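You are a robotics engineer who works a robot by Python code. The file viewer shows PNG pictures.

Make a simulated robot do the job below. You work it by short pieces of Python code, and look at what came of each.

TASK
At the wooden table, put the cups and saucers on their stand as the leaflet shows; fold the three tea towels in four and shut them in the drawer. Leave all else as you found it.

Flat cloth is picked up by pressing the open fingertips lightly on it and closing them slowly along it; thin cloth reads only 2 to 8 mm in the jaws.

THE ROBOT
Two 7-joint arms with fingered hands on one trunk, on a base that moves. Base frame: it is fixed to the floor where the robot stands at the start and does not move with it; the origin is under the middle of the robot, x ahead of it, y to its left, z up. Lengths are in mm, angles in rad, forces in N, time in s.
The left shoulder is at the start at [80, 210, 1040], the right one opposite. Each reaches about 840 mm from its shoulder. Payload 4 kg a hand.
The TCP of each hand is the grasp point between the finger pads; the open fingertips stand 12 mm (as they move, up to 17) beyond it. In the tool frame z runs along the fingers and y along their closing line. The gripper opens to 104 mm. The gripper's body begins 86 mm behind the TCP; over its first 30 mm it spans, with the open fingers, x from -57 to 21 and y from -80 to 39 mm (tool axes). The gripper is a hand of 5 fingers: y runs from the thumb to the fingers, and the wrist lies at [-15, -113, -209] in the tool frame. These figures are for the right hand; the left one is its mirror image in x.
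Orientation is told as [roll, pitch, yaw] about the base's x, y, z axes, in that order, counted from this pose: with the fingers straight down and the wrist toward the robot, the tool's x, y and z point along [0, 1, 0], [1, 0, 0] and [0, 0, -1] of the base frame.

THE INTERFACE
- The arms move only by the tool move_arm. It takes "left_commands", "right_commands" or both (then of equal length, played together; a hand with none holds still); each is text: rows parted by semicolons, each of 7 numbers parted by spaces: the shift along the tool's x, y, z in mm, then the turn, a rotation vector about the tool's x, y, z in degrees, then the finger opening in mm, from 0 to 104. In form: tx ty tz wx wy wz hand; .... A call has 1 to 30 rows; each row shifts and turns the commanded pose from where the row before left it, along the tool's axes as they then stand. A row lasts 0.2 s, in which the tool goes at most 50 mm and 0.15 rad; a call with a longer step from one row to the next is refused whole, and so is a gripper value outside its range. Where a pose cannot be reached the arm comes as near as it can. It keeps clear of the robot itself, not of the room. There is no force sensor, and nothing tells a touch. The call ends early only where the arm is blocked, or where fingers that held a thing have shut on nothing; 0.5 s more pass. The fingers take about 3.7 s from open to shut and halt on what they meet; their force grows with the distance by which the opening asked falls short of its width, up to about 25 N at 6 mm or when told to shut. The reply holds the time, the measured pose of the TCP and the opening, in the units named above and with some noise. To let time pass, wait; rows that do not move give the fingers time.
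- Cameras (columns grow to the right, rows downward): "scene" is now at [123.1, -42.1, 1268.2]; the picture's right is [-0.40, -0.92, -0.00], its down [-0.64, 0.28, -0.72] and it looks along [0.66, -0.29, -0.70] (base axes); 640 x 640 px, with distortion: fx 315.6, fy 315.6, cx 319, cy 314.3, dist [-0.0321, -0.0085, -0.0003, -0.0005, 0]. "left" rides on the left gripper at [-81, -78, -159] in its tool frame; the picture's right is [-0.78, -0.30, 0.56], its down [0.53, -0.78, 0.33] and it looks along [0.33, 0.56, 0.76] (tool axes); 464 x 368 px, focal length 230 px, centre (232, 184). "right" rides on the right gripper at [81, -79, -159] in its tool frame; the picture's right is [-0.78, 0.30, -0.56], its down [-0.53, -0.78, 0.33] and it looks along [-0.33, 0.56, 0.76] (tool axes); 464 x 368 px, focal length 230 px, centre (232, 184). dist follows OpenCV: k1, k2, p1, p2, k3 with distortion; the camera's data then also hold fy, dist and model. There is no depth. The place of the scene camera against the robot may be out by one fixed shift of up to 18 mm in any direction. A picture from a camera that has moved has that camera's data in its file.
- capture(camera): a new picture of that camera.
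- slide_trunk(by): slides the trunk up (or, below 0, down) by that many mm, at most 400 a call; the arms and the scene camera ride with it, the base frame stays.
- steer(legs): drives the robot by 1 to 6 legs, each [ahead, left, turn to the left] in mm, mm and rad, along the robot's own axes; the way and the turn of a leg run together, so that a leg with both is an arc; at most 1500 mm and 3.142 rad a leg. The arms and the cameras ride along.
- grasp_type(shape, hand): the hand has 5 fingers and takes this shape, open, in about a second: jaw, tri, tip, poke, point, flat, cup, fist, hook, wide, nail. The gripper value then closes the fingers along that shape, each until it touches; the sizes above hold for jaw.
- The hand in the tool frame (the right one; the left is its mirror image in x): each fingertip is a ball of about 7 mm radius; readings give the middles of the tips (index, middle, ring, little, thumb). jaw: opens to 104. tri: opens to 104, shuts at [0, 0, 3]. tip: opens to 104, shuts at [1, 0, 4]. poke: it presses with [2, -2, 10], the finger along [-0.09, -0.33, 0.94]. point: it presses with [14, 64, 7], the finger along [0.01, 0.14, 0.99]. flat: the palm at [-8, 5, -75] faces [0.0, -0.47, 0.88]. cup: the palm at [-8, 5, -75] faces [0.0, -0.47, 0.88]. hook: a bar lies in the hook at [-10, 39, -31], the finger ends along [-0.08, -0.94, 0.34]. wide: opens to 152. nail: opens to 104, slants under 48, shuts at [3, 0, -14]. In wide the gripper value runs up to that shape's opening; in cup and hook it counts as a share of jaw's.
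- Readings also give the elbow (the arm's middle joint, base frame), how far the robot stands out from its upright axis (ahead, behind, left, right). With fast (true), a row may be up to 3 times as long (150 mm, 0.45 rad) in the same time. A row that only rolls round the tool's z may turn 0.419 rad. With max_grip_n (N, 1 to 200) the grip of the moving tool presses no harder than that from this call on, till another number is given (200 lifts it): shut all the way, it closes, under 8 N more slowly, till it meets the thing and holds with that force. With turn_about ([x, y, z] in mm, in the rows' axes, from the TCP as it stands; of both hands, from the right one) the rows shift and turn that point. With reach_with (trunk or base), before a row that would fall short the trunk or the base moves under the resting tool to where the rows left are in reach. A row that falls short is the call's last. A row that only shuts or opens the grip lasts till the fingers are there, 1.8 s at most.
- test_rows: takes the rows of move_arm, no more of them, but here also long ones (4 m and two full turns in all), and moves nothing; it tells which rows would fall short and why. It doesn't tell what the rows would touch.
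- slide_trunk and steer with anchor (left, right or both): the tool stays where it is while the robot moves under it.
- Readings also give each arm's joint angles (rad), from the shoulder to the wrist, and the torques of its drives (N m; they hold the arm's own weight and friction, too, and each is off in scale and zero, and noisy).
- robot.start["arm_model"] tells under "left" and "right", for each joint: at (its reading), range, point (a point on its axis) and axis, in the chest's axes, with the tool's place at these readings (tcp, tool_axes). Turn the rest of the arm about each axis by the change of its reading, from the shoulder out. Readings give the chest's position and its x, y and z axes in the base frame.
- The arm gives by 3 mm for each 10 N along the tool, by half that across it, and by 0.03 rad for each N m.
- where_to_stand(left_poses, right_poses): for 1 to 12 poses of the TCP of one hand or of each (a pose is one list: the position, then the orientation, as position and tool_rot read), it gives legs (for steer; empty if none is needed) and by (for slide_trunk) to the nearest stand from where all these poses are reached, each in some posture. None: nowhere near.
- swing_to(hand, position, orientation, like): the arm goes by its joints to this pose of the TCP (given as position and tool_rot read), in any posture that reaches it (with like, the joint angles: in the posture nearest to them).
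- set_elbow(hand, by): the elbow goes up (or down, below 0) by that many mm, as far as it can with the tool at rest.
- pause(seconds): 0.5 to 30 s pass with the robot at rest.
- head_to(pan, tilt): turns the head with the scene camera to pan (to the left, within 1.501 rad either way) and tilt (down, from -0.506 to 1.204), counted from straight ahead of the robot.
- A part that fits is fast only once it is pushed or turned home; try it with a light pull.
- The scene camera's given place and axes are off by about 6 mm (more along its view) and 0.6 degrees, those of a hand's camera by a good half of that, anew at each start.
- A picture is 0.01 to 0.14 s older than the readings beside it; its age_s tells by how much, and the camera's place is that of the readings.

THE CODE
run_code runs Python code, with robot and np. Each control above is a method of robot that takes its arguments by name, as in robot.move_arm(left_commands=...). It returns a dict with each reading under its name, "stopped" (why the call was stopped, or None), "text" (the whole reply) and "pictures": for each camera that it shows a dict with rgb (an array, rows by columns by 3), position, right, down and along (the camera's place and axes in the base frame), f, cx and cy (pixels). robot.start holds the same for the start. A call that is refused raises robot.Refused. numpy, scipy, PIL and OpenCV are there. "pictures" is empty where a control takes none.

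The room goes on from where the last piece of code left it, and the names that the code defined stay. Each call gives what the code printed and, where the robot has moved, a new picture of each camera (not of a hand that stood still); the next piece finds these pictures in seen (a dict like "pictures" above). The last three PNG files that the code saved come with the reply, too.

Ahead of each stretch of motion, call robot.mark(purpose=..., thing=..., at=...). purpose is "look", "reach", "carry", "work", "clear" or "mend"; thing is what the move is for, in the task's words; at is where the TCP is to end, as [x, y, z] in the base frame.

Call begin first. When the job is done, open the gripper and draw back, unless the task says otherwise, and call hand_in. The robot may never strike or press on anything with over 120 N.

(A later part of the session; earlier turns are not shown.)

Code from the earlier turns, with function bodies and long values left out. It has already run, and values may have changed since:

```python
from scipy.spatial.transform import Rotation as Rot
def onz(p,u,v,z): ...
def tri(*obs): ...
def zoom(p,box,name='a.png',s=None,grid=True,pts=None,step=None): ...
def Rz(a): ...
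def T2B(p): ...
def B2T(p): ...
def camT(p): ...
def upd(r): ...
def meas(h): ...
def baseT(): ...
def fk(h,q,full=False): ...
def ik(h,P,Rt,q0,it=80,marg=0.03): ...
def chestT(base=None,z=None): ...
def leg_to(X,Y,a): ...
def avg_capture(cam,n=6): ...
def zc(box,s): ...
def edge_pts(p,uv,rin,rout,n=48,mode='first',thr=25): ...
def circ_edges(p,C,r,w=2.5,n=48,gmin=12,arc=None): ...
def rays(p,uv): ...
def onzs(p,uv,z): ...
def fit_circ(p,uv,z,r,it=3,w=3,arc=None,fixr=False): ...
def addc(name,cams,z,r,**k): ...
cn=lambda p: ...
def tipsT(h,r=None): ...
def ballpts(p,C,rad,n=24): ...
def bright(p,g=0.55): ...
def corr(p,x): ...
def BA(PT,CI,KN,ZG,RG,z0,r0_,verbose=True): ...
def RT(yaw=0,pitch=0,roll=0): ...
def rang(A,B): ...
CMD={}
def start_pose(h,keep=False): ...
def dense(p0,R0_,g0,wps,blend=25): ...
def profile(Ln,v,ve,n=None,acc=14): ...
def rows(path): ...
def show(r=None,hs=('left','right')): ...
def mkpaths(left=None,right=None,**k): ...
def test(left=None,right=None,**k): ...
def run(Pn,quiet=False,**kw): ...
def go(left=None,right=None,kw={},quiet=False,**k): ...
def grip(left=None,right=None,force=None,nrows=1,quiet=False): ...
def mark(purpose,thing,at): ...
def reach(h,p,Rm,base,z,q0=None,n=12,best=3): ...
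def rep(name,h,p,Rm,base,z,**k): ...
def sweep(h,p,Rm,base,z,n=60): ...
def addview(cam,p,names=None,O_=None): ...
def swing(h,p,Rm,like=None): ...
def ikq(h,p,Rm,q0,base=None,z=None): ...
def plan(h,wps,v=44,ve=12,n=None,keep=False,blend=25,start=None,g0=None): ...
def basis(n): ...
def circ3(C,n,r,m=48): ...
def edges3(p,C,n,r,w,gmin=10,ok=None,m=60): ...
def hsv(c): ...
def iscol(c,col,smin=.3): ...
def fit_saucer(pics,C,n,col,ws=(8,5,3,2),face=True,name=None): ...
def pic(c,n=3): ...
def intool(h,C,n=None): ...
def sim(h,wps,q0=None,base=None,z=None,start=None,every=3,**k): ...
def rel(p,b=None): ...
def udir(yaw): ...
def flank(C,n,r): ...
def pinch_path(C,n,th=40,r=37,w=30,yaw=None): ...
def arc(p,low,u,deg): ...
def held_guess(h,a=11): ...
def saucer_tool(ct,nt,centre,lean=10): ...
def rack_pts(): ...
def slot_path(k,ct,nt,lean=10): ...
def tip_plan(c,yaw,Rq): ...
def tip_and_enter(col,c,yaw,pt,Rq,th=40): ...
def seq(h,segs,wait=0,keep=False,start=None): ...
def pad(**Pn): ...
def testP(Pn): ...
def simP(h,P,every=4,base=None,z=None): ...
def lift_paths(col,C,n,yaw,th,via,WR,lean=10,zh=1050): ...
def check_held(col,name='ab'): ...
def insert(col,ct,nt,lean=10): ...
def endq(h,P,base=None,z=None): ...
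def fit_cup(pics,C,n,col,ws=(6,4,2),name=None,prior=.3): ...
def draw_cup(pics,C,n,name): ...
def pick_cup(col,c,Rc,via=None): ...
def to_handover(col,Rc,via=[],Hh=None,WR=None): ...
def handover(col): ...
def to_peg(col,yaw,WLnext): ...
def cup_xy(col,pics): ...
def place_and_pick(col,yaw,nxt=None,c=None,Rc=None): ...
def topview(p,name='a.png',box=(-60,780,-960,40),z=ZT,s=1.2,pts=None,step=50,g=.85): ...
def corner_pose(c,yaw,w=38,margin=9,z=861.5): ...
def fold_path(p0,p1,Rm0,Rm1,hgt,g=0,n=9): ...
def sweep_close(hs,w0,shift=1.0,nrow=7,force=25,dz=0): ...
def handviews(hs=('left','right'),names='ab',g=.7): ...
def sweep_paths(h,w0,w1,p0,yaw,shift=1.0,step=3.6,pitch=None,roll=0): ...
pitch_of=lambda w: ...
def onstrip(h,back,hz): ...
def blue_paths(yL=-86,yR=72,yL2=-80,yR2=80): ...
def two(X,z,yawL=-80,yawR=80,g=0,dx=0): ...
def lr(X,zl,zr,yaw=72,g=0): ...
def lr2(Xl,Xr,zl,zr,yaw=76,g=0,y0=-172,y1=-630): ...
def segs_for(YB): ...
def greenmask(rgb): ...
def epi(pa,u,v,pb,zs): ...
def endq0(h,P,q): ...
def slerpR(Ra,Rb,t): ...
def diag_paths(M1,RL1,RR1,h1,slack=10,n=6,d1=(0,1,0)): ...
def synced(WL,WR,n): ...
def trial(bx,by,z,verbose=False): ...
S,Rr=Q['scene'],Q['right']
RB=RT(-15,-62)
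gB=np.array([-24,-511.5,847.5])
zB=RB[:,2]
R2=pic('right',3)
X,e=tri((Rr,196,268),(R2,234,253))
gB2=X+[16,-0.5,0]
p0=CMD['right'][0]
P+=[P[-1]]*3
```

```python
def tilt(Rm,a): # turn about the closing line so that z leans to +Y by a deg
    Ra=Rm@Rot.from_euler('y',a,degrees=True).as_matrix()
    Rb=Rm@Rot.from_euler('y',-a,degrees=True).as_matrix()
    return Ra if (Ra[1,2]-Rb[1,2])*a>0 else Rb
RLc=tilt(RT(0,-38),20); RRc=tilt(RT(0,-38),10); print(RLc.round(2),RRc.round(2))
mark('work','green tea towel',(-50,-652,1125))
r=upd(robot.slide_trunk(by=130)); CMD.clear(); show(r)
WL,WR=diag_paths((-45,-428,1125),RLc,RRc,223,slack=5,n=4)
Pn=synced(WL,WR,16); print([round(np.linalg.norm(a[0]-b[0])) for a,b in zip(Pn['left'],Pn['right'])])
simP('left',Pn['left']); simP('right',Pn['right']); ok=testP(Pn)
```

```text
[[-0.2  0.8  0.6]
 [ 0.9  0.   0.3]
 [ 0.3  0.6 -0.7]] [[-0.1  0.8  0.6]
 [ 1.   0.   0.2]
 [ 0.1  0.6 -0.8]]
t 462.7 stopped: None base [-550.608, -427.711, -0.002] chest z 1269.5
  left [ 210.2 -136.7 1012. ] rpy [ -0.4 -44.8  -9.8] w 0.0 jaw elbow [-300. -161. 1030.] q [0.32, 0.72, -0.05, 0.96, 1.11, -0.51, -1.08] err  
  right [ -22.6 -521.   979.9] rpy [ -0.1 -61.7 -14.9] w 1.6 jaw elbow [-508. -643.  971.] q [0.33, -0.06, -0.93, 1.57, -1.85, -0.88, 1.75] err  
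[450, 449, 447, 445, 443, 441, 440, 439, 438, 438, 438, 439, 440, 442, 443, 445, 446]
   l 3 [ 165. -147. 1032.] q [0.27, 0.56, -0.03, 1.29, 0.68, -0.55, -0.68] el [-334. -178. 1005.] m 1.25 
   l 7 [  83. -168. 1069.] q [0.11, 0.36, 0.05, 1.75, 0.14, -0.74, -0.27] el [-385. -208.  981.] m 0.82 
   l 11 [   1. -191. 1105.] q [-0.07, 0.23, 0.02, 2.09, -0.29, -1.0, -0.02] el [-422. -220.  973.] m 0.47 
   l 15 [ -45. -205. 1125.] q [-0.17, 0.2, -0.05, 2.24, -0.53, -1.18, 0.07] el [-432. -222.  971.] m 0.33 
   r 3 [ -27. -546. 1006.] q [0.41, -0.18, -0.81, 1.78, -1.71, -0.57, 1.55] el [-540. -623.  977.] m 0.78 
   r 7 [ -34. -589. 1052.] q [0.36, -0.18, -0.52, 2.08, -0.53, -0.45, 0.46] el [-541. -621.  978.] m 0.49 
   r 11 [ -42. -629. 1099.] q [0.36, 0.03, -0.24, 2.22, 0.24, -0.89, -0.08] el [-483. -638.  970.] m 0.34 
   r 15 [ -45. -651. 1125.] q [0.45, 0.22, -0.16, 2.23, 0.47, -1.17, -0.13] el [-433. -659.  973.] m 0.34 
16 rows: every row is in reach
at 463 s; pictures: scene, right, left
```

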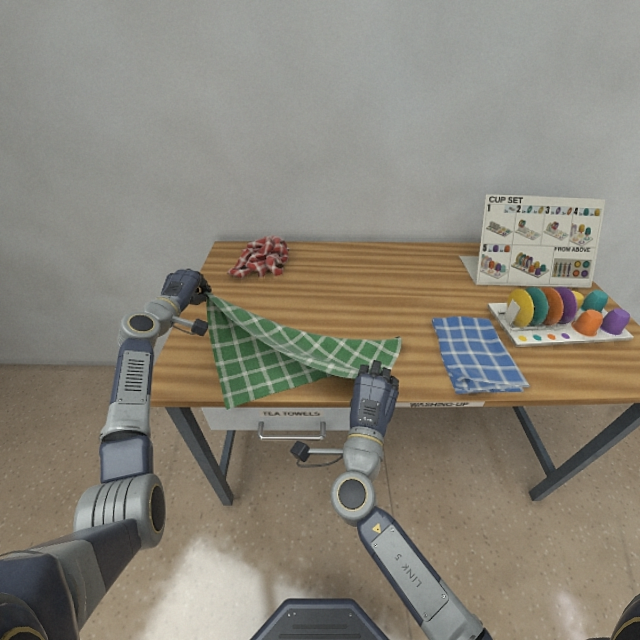

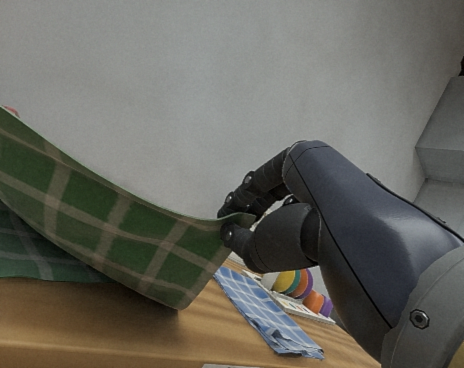

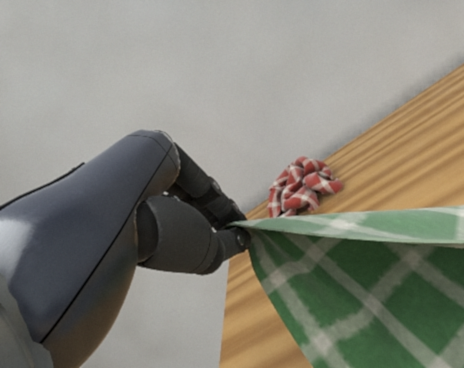

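```python
WL,WR=diag_paths((-50,-428,1140),RLc,RRc,225,slack=3,n=4)
Pn=synced(WL,WR,18); run(Pn)
Q={c:pic(c,1) for c in ('scene','left','right')}
```

```text
t 467.2 stopped: None base [-550.608, -427.711, -0.002] chest z 1269.6
  left [ -49.8 -204.6 1140.1] rpy [ 20.1 -38.3  -0.2] w 0.0 jaw elbow [-421. -225.  974.] q [-0.15, 0.24, -0.06, 2.28, -0.5, -1.24, 0.03] err [ 0.2 -1.6  0.1] 0.3
  right [ -51.  -653.7 1140.3] rpy [ 10.3 -38.1  -0.2] w 1.6 jaw elbow [-421. -667.  975.] q [0.45, 0.26, -0.15, 2.26, 0.47, -1.25, -0.09] err [-1.  -0.7  0.3] 0.3
at 467 s; pictures: scene, right, left
```

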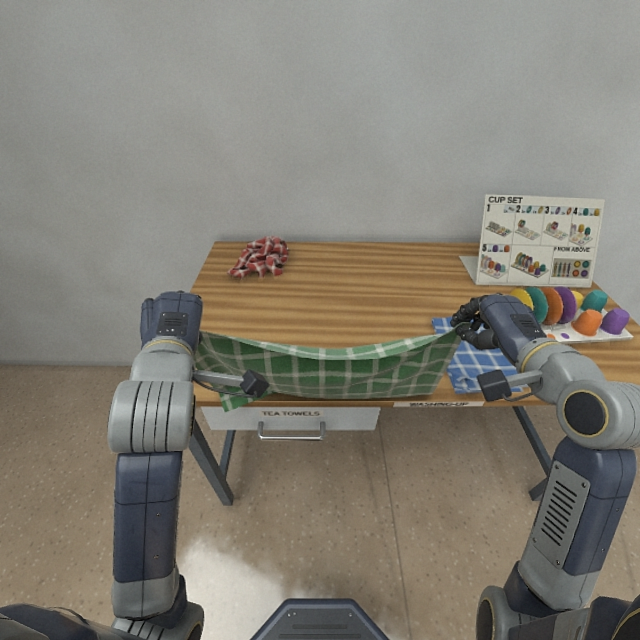

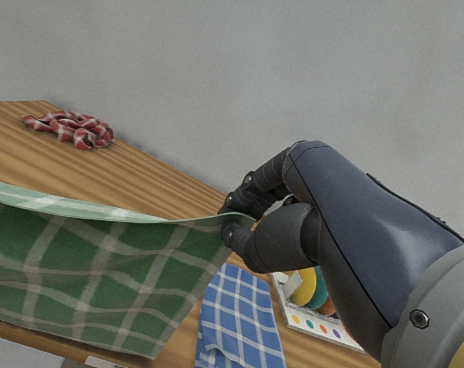

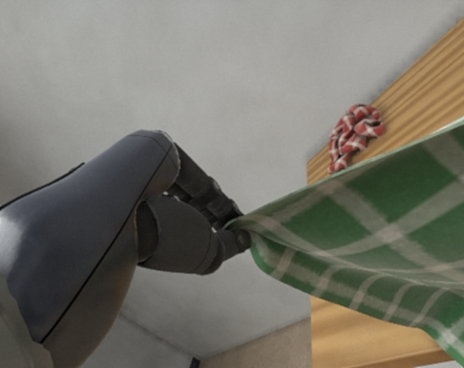

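```python
Q={c:pic(c,3) for c in ('scene','left','right')}
zoom(bright(Q['scene'],.7),(180,300,490,430),'a.png',s=4)
zoom(bright(Q['right'],.7),(0,160,280,368),'b.png',s=4)
zoom(bright(Q['left'],.7),(200,110,464,368),'c.png',s=4)
```

```text
at 471 s; pictures: a.png, b.png, c.png
```

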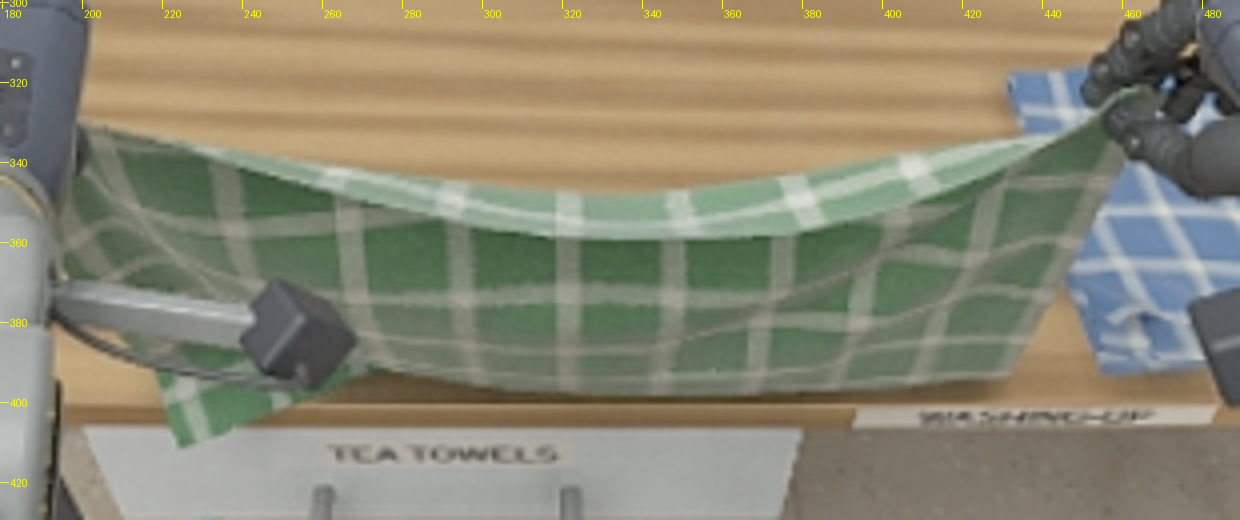

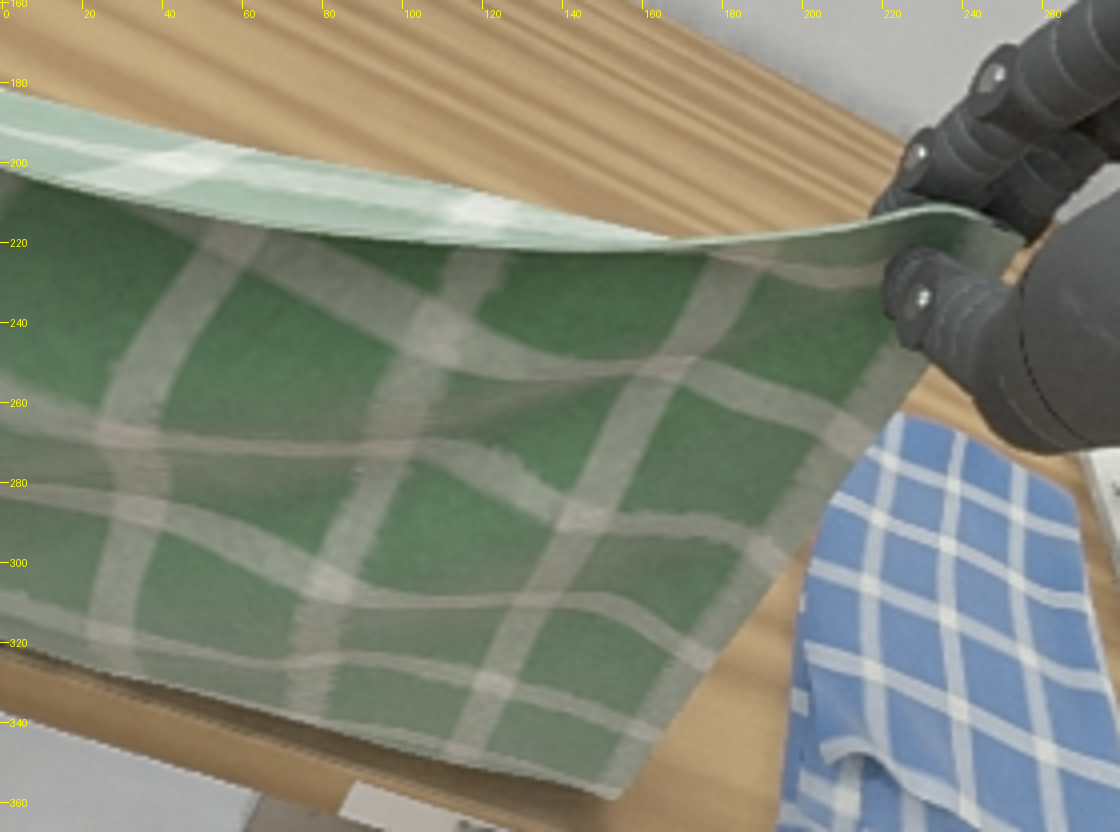

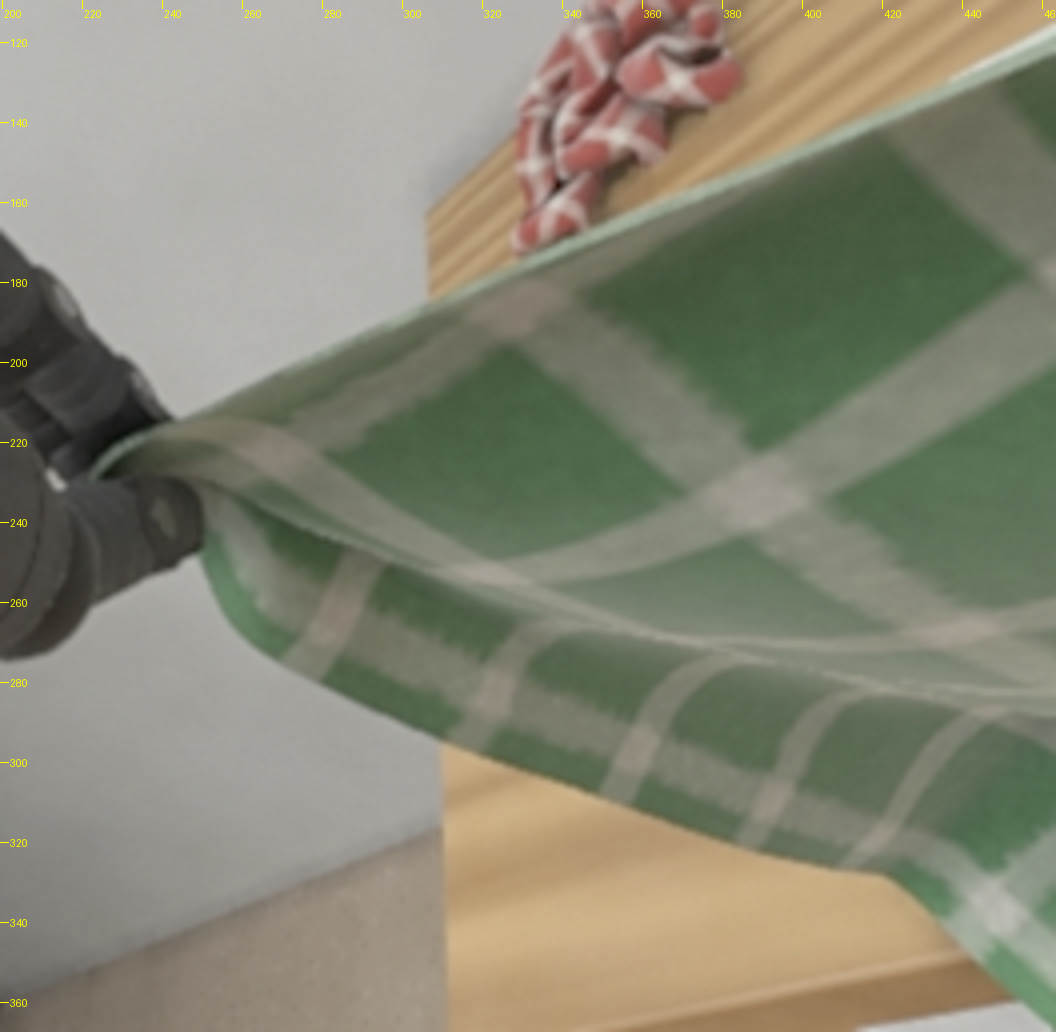

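```python
mark('work','green tea towel',(-58,-661,1225))
go(left=[((-58,-195,1225),tilt(RT(0,-42),16),0)],right=[((-58,-661,1225),tilt(RT(0,-42),8),0)],v=16,ve=6)
```

```text
t 472.8 stopped: None base [-550.608, -427.711, -0.002] chest z 1269.6
  left [ -58.2 -195.8 1225.1] rpy [ 16.4 -41.9   0.1] w 0.0 jaw elbow [-330. -233. 1006.] q [-0.11, 0.56, -0.01, 2.35, -0.34, -1.52, -0.13] err [-0.2 -0.8  0.1] 0.5
  right [ -57.5 -660.3 1224.6] rpy [  7.8 -42.    0.4] w 1.6 jaw elbow [-341. -703. 1007.] q [0.44, 0.58, -0.12, 2.31, 0.47, -1.5, 0.05] err [ 0.5  0.7 -0.4] 0.3
at 473 s; pictures: scene, right, left
```

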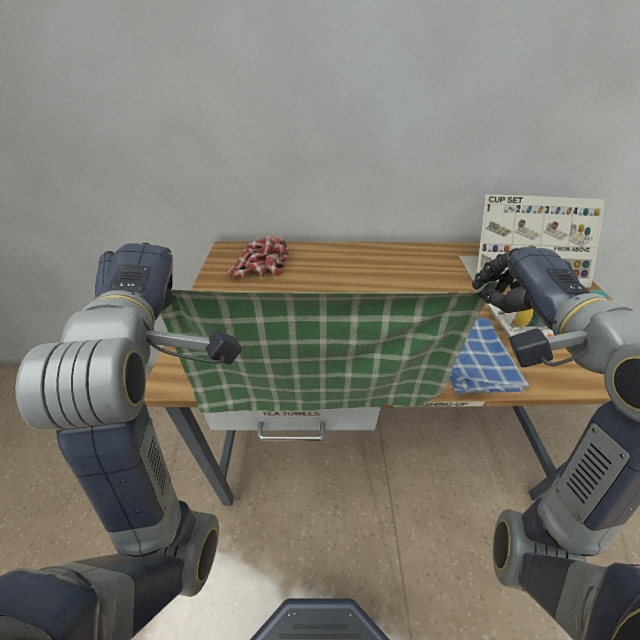

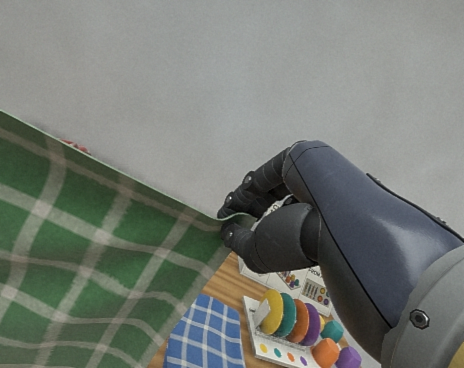

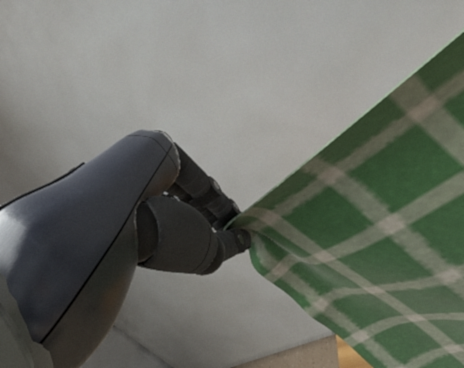

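```python
Q={c:pic(c,3) for c in ('scene','left','right')}
zoom(bright(Q['scene'],.7),(150,240,520,440),'a.png',s=3)
zoom(bright(Q['right'],.7),(0,140,280,368),'b.png',s=3)
zoom(bright(Q['left'],.7),(200,110,464,368),'c.png',s=3)
```

```text
at 475 s; pictures: a.png, b.png, c.png
```

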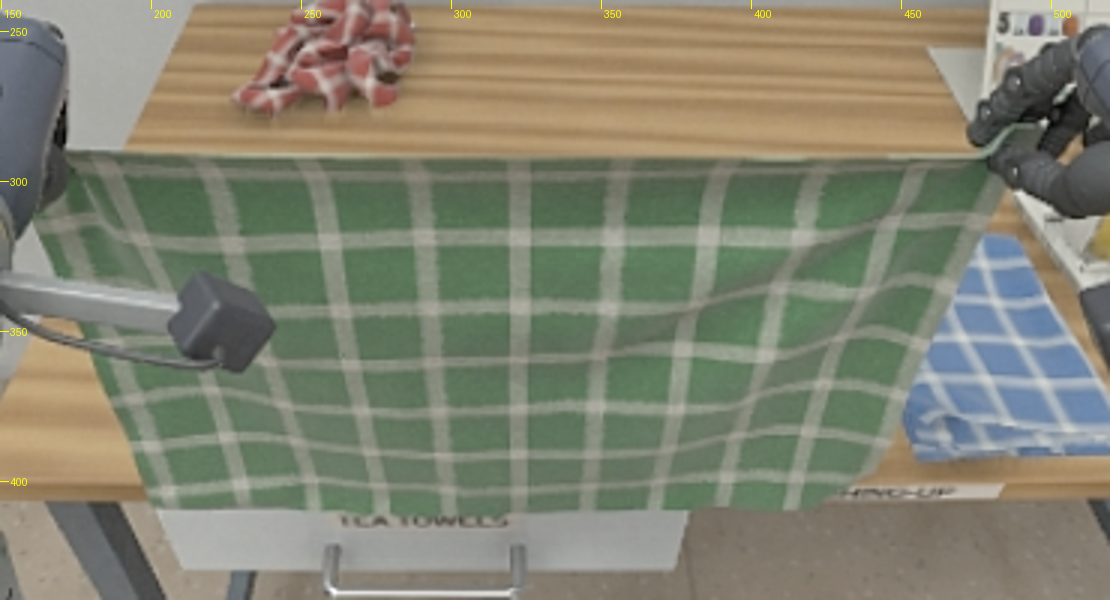

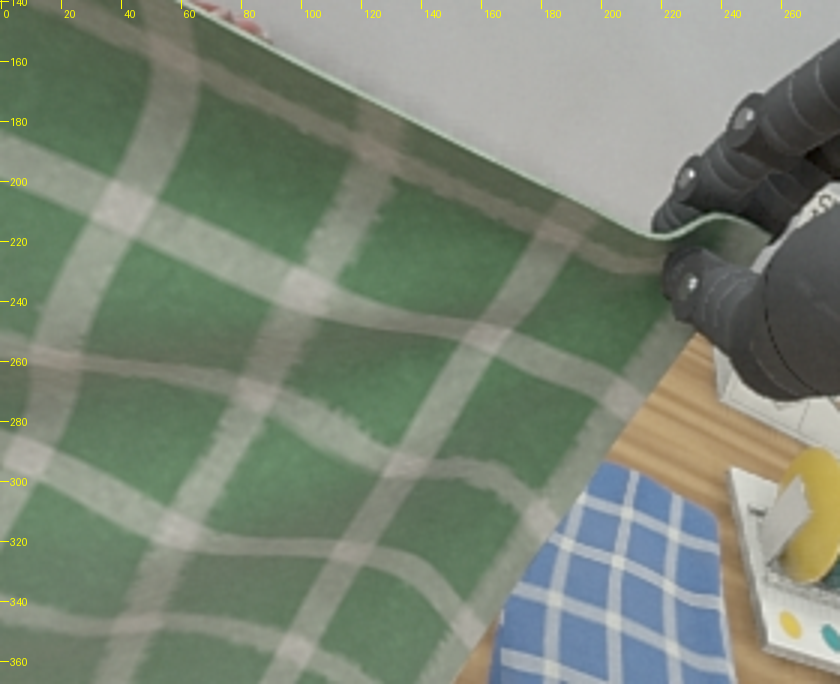

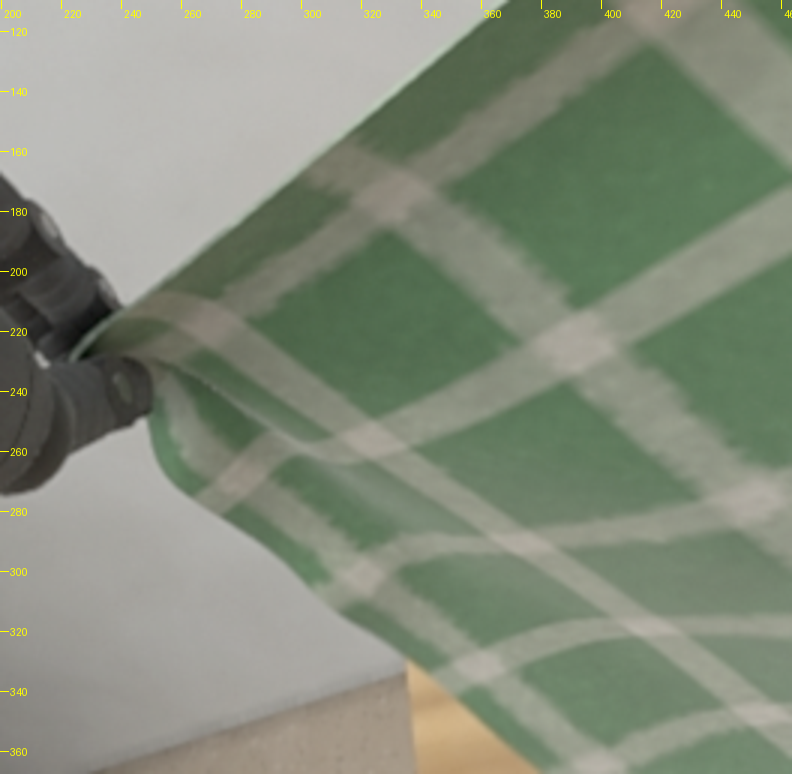

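```python
yl,yr=-197,-659
def cur(X,z,p=-38,g=0): return (np.array([X,yl,z]),tilt(RT(0,p),14),g),(np.array([X,yr,z]),tilt(RT(0,p),6),g)
pts=[cur(-72,1185,-40),cur(-70,1105),cur(20,1060),cur(185,1018,-34)]
Pn=mkpaths(left=[p[0] for p in pts],right=[p[1] for p in pts],v=24,ve=8,blend=40)
print(endq('left',Pn['left']),endq('right',Pn['right']))
if testP(Pn):
    mark('work','green tea towel',(285,yr,1018))
    run(Pn)
    r=upd(robot.steer(legs=[leg_to(-452,-428,0)])); CMD.clear(); show(r)
    Q={c:pic(c,2) for c in ('scene',)}
    topview(Q['scene'],'a.png',box=(-80,420,-800,-50),z=853,s=1.6);
```

```text
([-0.06, 0.65, 0.04, 1.21, -0.39, -0.65, 0.15], np.float64(0.18), np.float64(0.2), np.float64(0.11), 969) ([0.26, 0.67, -0.23, 1.19, 0.37, -0.62, -0.13], np.float64(0.21), np.float64(0.2), np.float64(0.11), 970)
18 rows: every row is in reach
t 479.6 stopped: None base [-550.608, -427.711, -0.002] chest z 1269.8
  left [ 184.8 -198.1 1017.6] rpy [ 13.7 -34.1   0.2] w 0.0 jaw elbow [-309. -230. 1018.] q [-0.06, 0.64, 0.05, 1.23, -0.38, -0.65, 0.15] err [-0.2 -1.1 -0.4] 0.3
  right [ 184.9 -659.9 1019. ] rpy [  6.2 -34.3  -0.2] w 1.6 jaw elbow [-310. -689. 1022.] q [0.27, 0.67, -0.24, 1.22, 0.36, -0.62, -0.12] err [-0.1 -0.9  1. ] 0.4
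t 481.5 stopped: None base [-458.476, -430.751, 0.007] chest z 1269.8
  left [ 281.5 -197.8 1017.5] rpy [ 13.7 -33.9   0.2] w 0.0 jaw elbow [-212. -230. 1018.] q [-0.06, 0.65, 0.05, 1.23, -0.38, -0.65, 0.14] err  
  right [ 281.3 -659.7 1018.6] rpy [  6.2 -34.1  -0.2] w 1.6 jaw elbow [-214. -689. 1022.] q [0.27, 0.67, -0.24, 1.22, 0.36, -0.63, -0.11] err
at 482 s; pictures: scene, right, left, a.png
```

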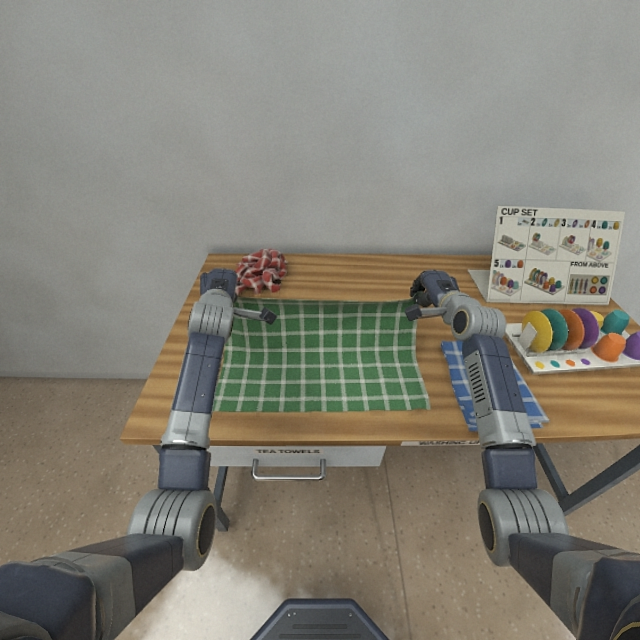

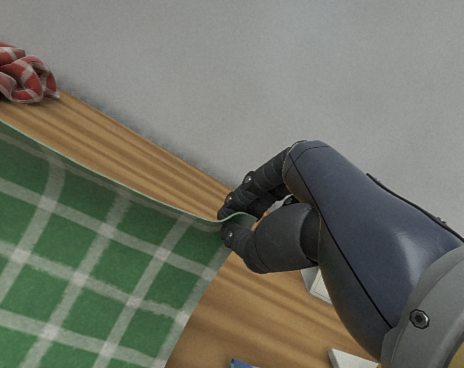

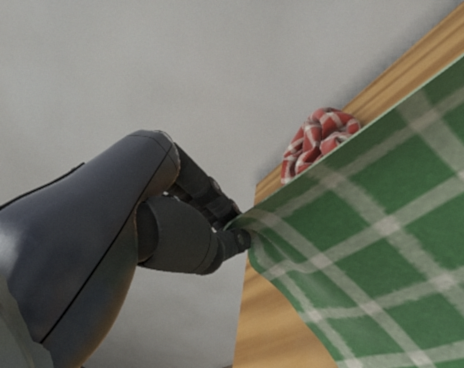

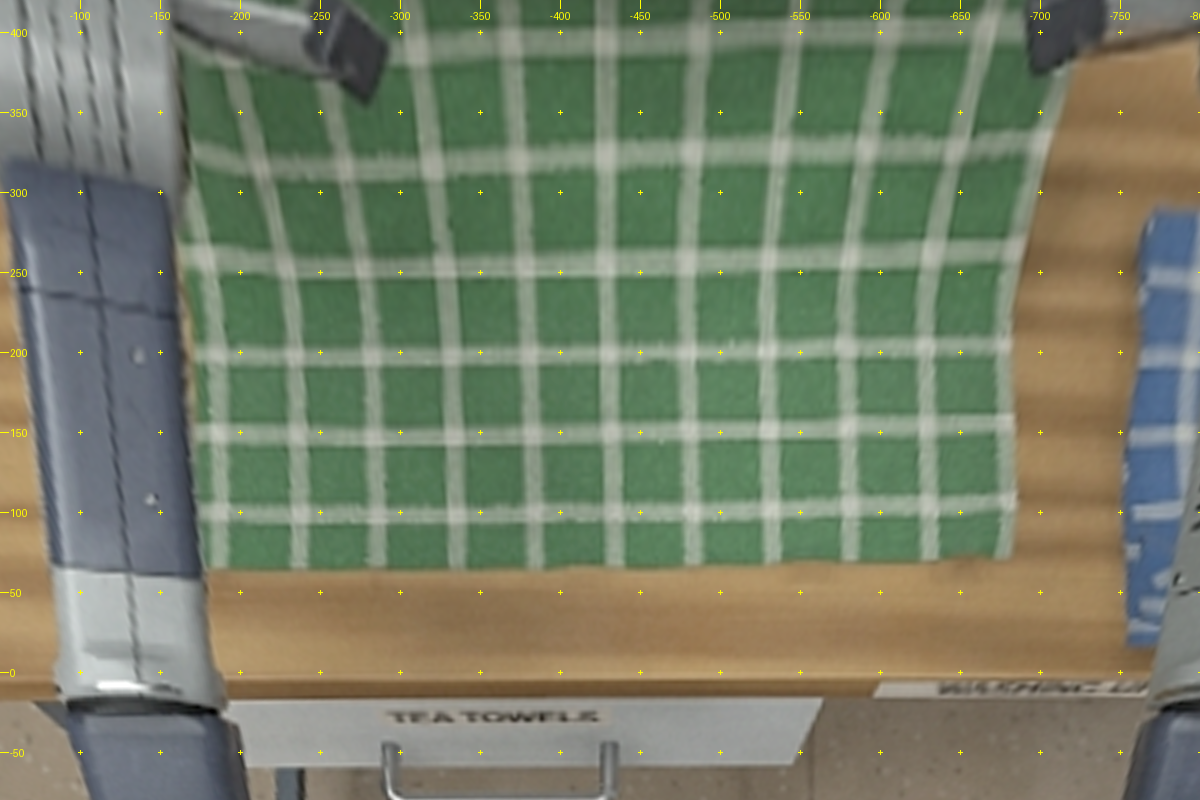

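```python
def cur2(X,z,p=-36,g=0,dx=3): return (np.array([X-dx,-198,z]),tilt(RT(0,p),14),g),(np.array([X+dx,-660,z]),tilt(RT(0,p),6),g)
pts=[cur2(238,1012),cur2(185,984),cur2(128,926),cur2(103,890)]
Pn=mkpaths(left=[p[0] for p in pts],right=[p[1] for p in pts],v=20,ve=8)
print(endq('left',Pn['left']),endq('right',Pn['right']))
if testP(Pn):
    mark('work','green tea towel',(90,-660,871))
    run(Pn)
    Q={c:pic(c,3) for c in ('scene','left','right')}
    topview(Q['scene'],'a.png',box=(-20,320,-760,-100),z=856,s=1.8);
    handviews(names='bc')
```

```text
([-0.13, -0.04, 0.07, 1.61, -0.74, -0.38, 0.57], np.float64(0.94), np.float64(0.1), np.float64(0.09), 969) ([0.5, -0.01, -0.28, 1.58, 0.78, -0.42, -0.73], np.float64(0.97), np.float64(0.2), np.float64(0.1), 970)
13 rows: every row is in reach
t 486.8 stopped: None base [-458.573, -430.777, 0.007] chest z 1269.8
  left [  99.6 -197.8  889.4] rpy [ 13.7 -35.8   0.1] w 0.0 jaw elbow [-415. -215.  972.] q [-0.12, -0.06, 0.06, 1.63, -0.74, -0.38, 0.58] err [-0.4  0.2 -0.6] 0.3
  right [ 105.5 -660.   889.7] rpy [  6.3 -35.9  -0.4] w 1.6 jaw elbow [-402. -631.  970.] q [0.47, -0.02, -0.25, 1.6, 0.78, -0.42, -0.73] err [-0.5  0.  -0.3] 0.3
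at 487 s; pictures: scene, right, left, a.png, b.png, c.png
```

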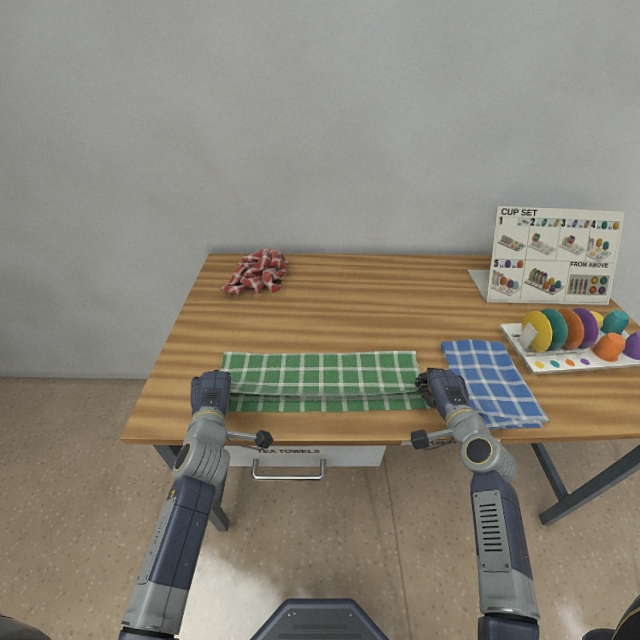

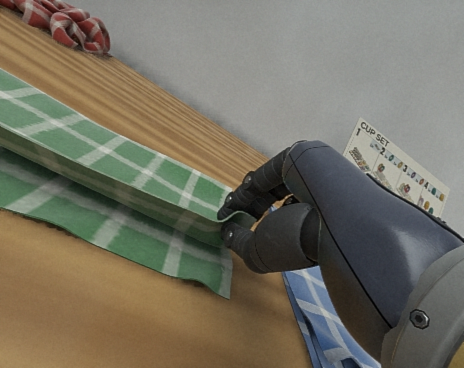

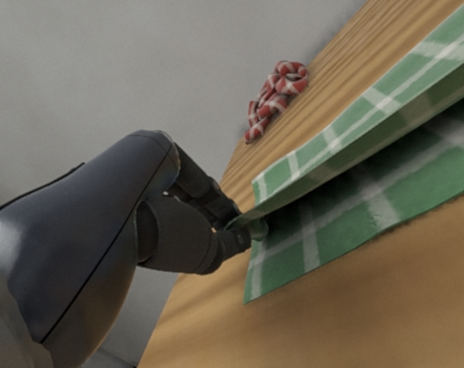

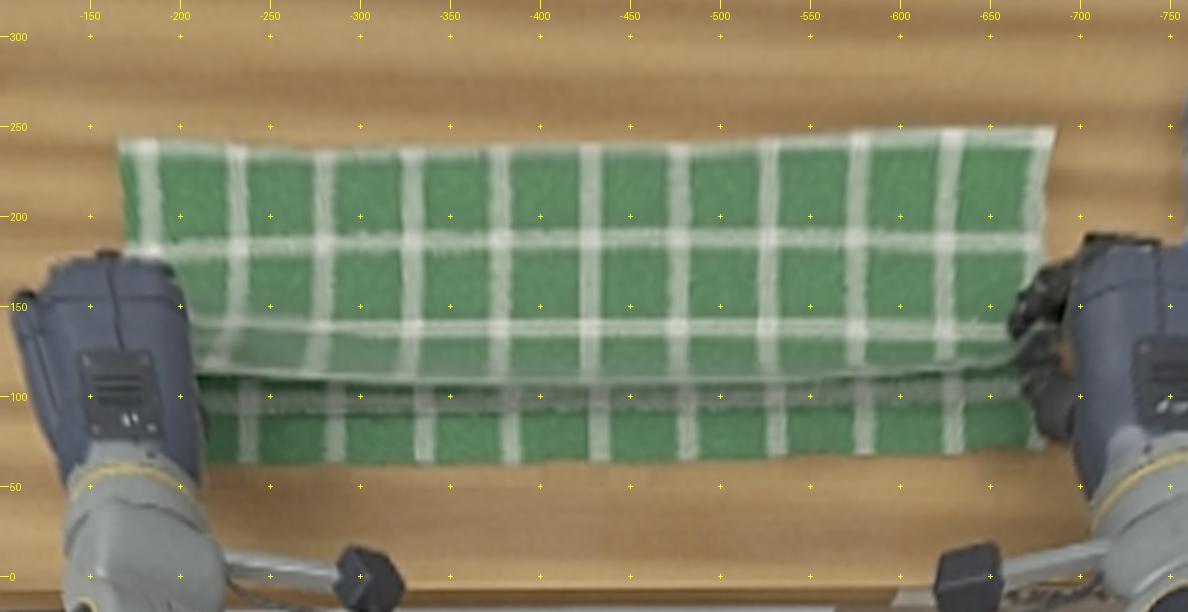

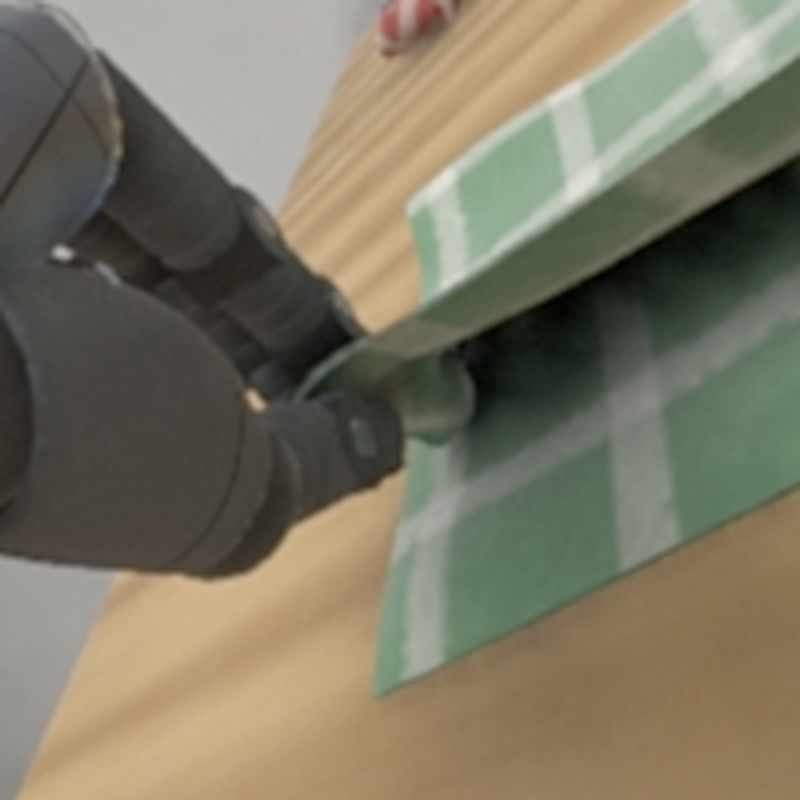

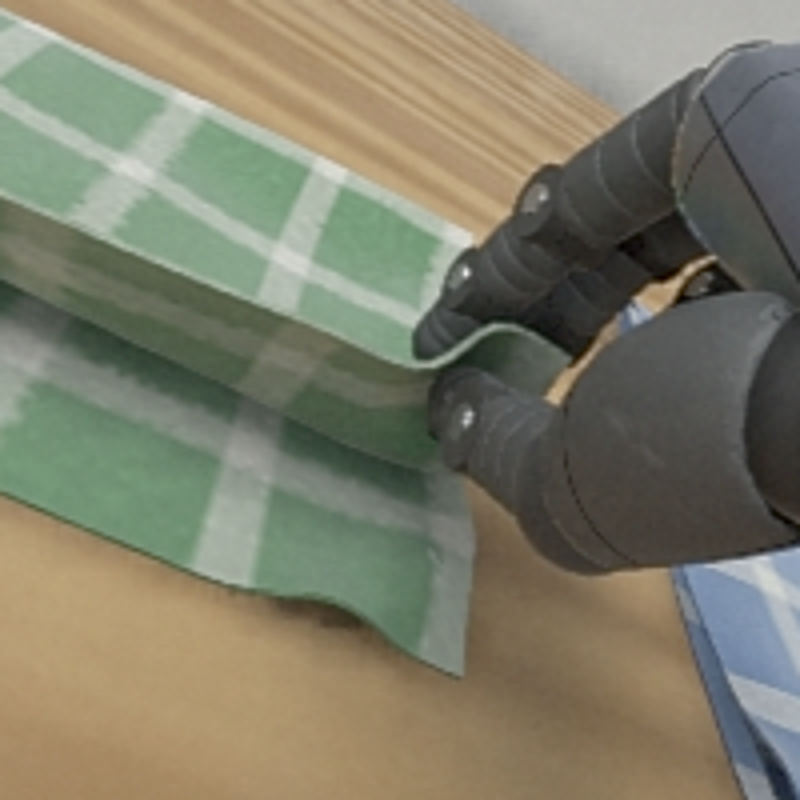

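```python
RLe=tilt(RT(0,-40),12); RRe=tilt(RT(0,-40),5)
pl=np.array([86,-201,872.]); pr=np.array([90,-663,872.])
mark('work','green tea towel',pr)
go(left=[(pl,RLe,0)],right=[(pr,RRe,0)],v=9,ve=5,quiet=True)
mark('clear','green tea towel',(20,-640,960))
Pl=seq('left',[([(pl+[0,0,3],RLe,22)],dict(v=2,ve=1)),(2,22),([(pl+[-38,6,18],RLe,24),((10,-150,960),RT(-15,-35),40)],dict(v=18,ve=8))])
Pr=seq('right',[([(pr+[0,0,3],RRe,22)],dict(v=2,ve=1)),(2,22),([(pr+[-38,-6,18],RRe,24),((30,-630,960),RT(25,-25),60)],dict(v=18,ve=8))])
Pn=pad(left=Pl,right=Pr); print(endq('left',Pn['left']),endq('right',Pn['right']))
if testP(Pn): run(Pn)
Q={c:pic(c,3) for c in ('scene','left','right')}
topview(Q['scene'],'a.png',box=(-20,320,-760,-100),z=855,s=1.8);
```

```text
([-1.29, -0.99, 1.05, 1.92, 0.48, -0.12, 0.36], np.float64(0.16), np.float64(0.1), np.float64(0.26), 974) ([0.49, 0.02, -0.14, 1.94, 0.75, -1.15, -0.79], np.float64(0.63), np.float64(0.2), np.float64(0.08), 970)
16 rows: every row is in reach
t 492.7 stopped: None base [-458.573, -430.777, 0.007] chest z 1269.3
  left [  10.7 -150.4  959.6] rpy [  0.2 -35.1 -15.4] w 38.0 jaw elbow [-469.   24. 1119.] q [-1.27, -1.01, 1.02, 1.94, 0.36, -0.1, 0.49] err [ 0.7 -0.4 -0.4] 0.4
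  right [  31.4 -630.2  960.6] rpy [ -0.1 -24.7  24.9] w 61.0 jaw elbow [-390. -635.  969.] q [0.47, 0.02, -0.13, 1.95, 0.74, -1.16, -0.78] err [ 1.4 -0.2  0.6] 0.3
at 493 s; pictures: scene, right, left, a.png
```

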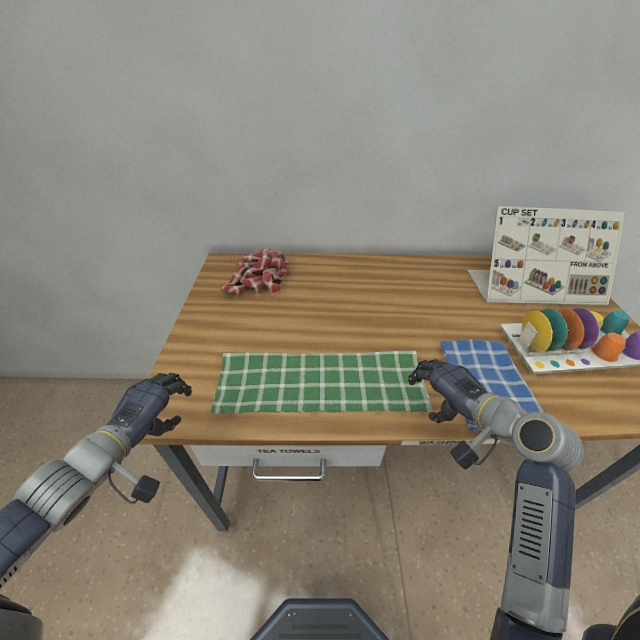

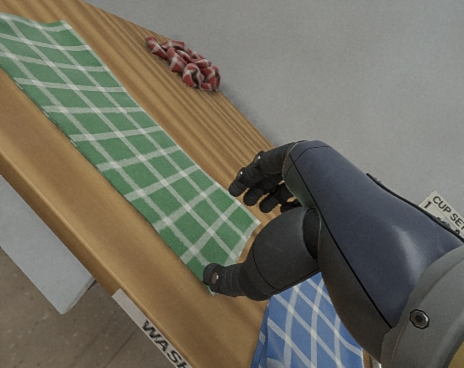

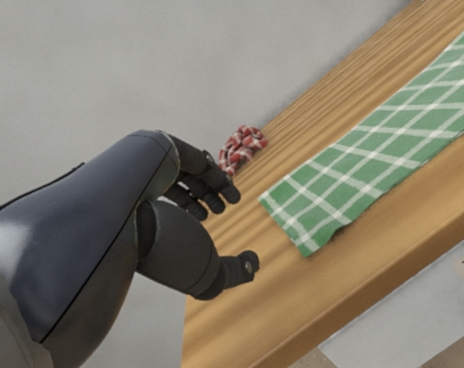

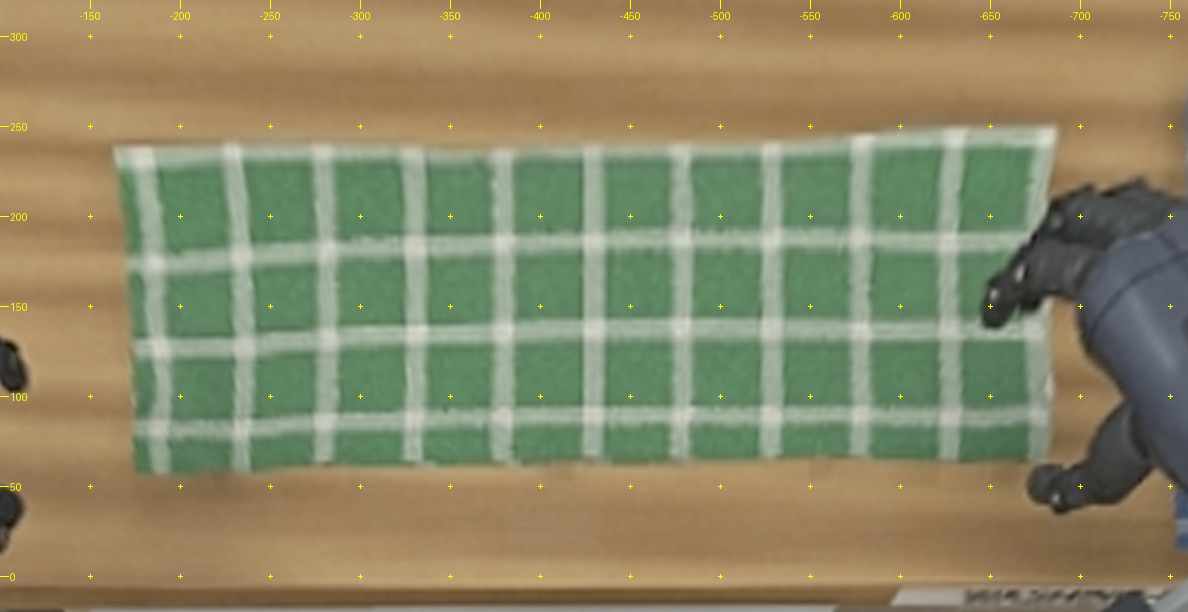

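```python
yaw=88; pm=np.array([145,-429.5,862.6])
Pn={'right':seq('right',[([((120,-500,930),RT(70,-8),74),(pm+[0,0,14],RT(yaw,-1.6),74)],dict(v=40,ve=12)),([(pm,RT(yaw,-1.6),74)],dict(v=6,ve=4))])}
print(endq('right',Pn['right']))
if testP(Pn):
    mark('reach','green tea towel',pm)
    run(Pn); print(tipsT('right').round(1))
    mark('work','green tea towel',pm+[0,30,0])
    run({'right':sweep_paths('right',74,42,pm,yaw,shift=0.8,step=3.6,pitch=lambda w:-1.6-(74-w)/40)},max_grip_n=16); print(tipsT('right').round(1))
    Q={c:pic(c,2) for c in ('scene','right')}
    handviews(('right',),'a'); topview(Q['scene'],'b.png',box=(-20,320,-760,-100),z=855,s=1.8);
```

```text
([-0.07, 1.02, -0.39, 0.42, 1.01, -1.28, -1.45], np.float64(0.39), np.float64(0.2), np.float64(0.18), 969)
16 rows: every row is in reach
t 496.1 stopped: None base [-458.573, -430.777, 0.007] chest z 1270.2
  right [ 144.6 -428.1  864.5] rpy [-0.  -1.7 88.2] w 75.6 jaw elbow [-135. -631. 1091.] q [-0.07, 0.99, -0.41, 0.48, 1.02, -1.29, -1.43] err [-0.4  1.4  1.9] 0.3
[[ 139.9 -384.3  861.7]
 [ 156.9 -384.   861.3]
 [ 173.7 -385.   865.2]
 [ 189.1 -386.6  879.1]
 [ 143.1 -472.8  860.1]]
t 498.4 stopped: None base [-458.573, -430.777, 0.007] chest z 1270.1
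  right [ 145.2 -416.5  864.5] rpy [ 0.1 -2.3 88.2] w 40.8 jaw elbow [-133. -624. 1094.] q [-0.09, 1.0, -0.4, 0.45, 1.02, -1.27, -1.43] err [-0.2  0.2  1.9] 0.2
[[ 139.7 -392.2  862.6]
 [ 157.7 -390.   862.5]
 [ 174.4 -392.8  865.9]
 [ 188.5 -391.1  877.3]
 [ 144.3 -442.8  861.3]]
at 499 s; pictures: scene, right, a.png, b.png
```

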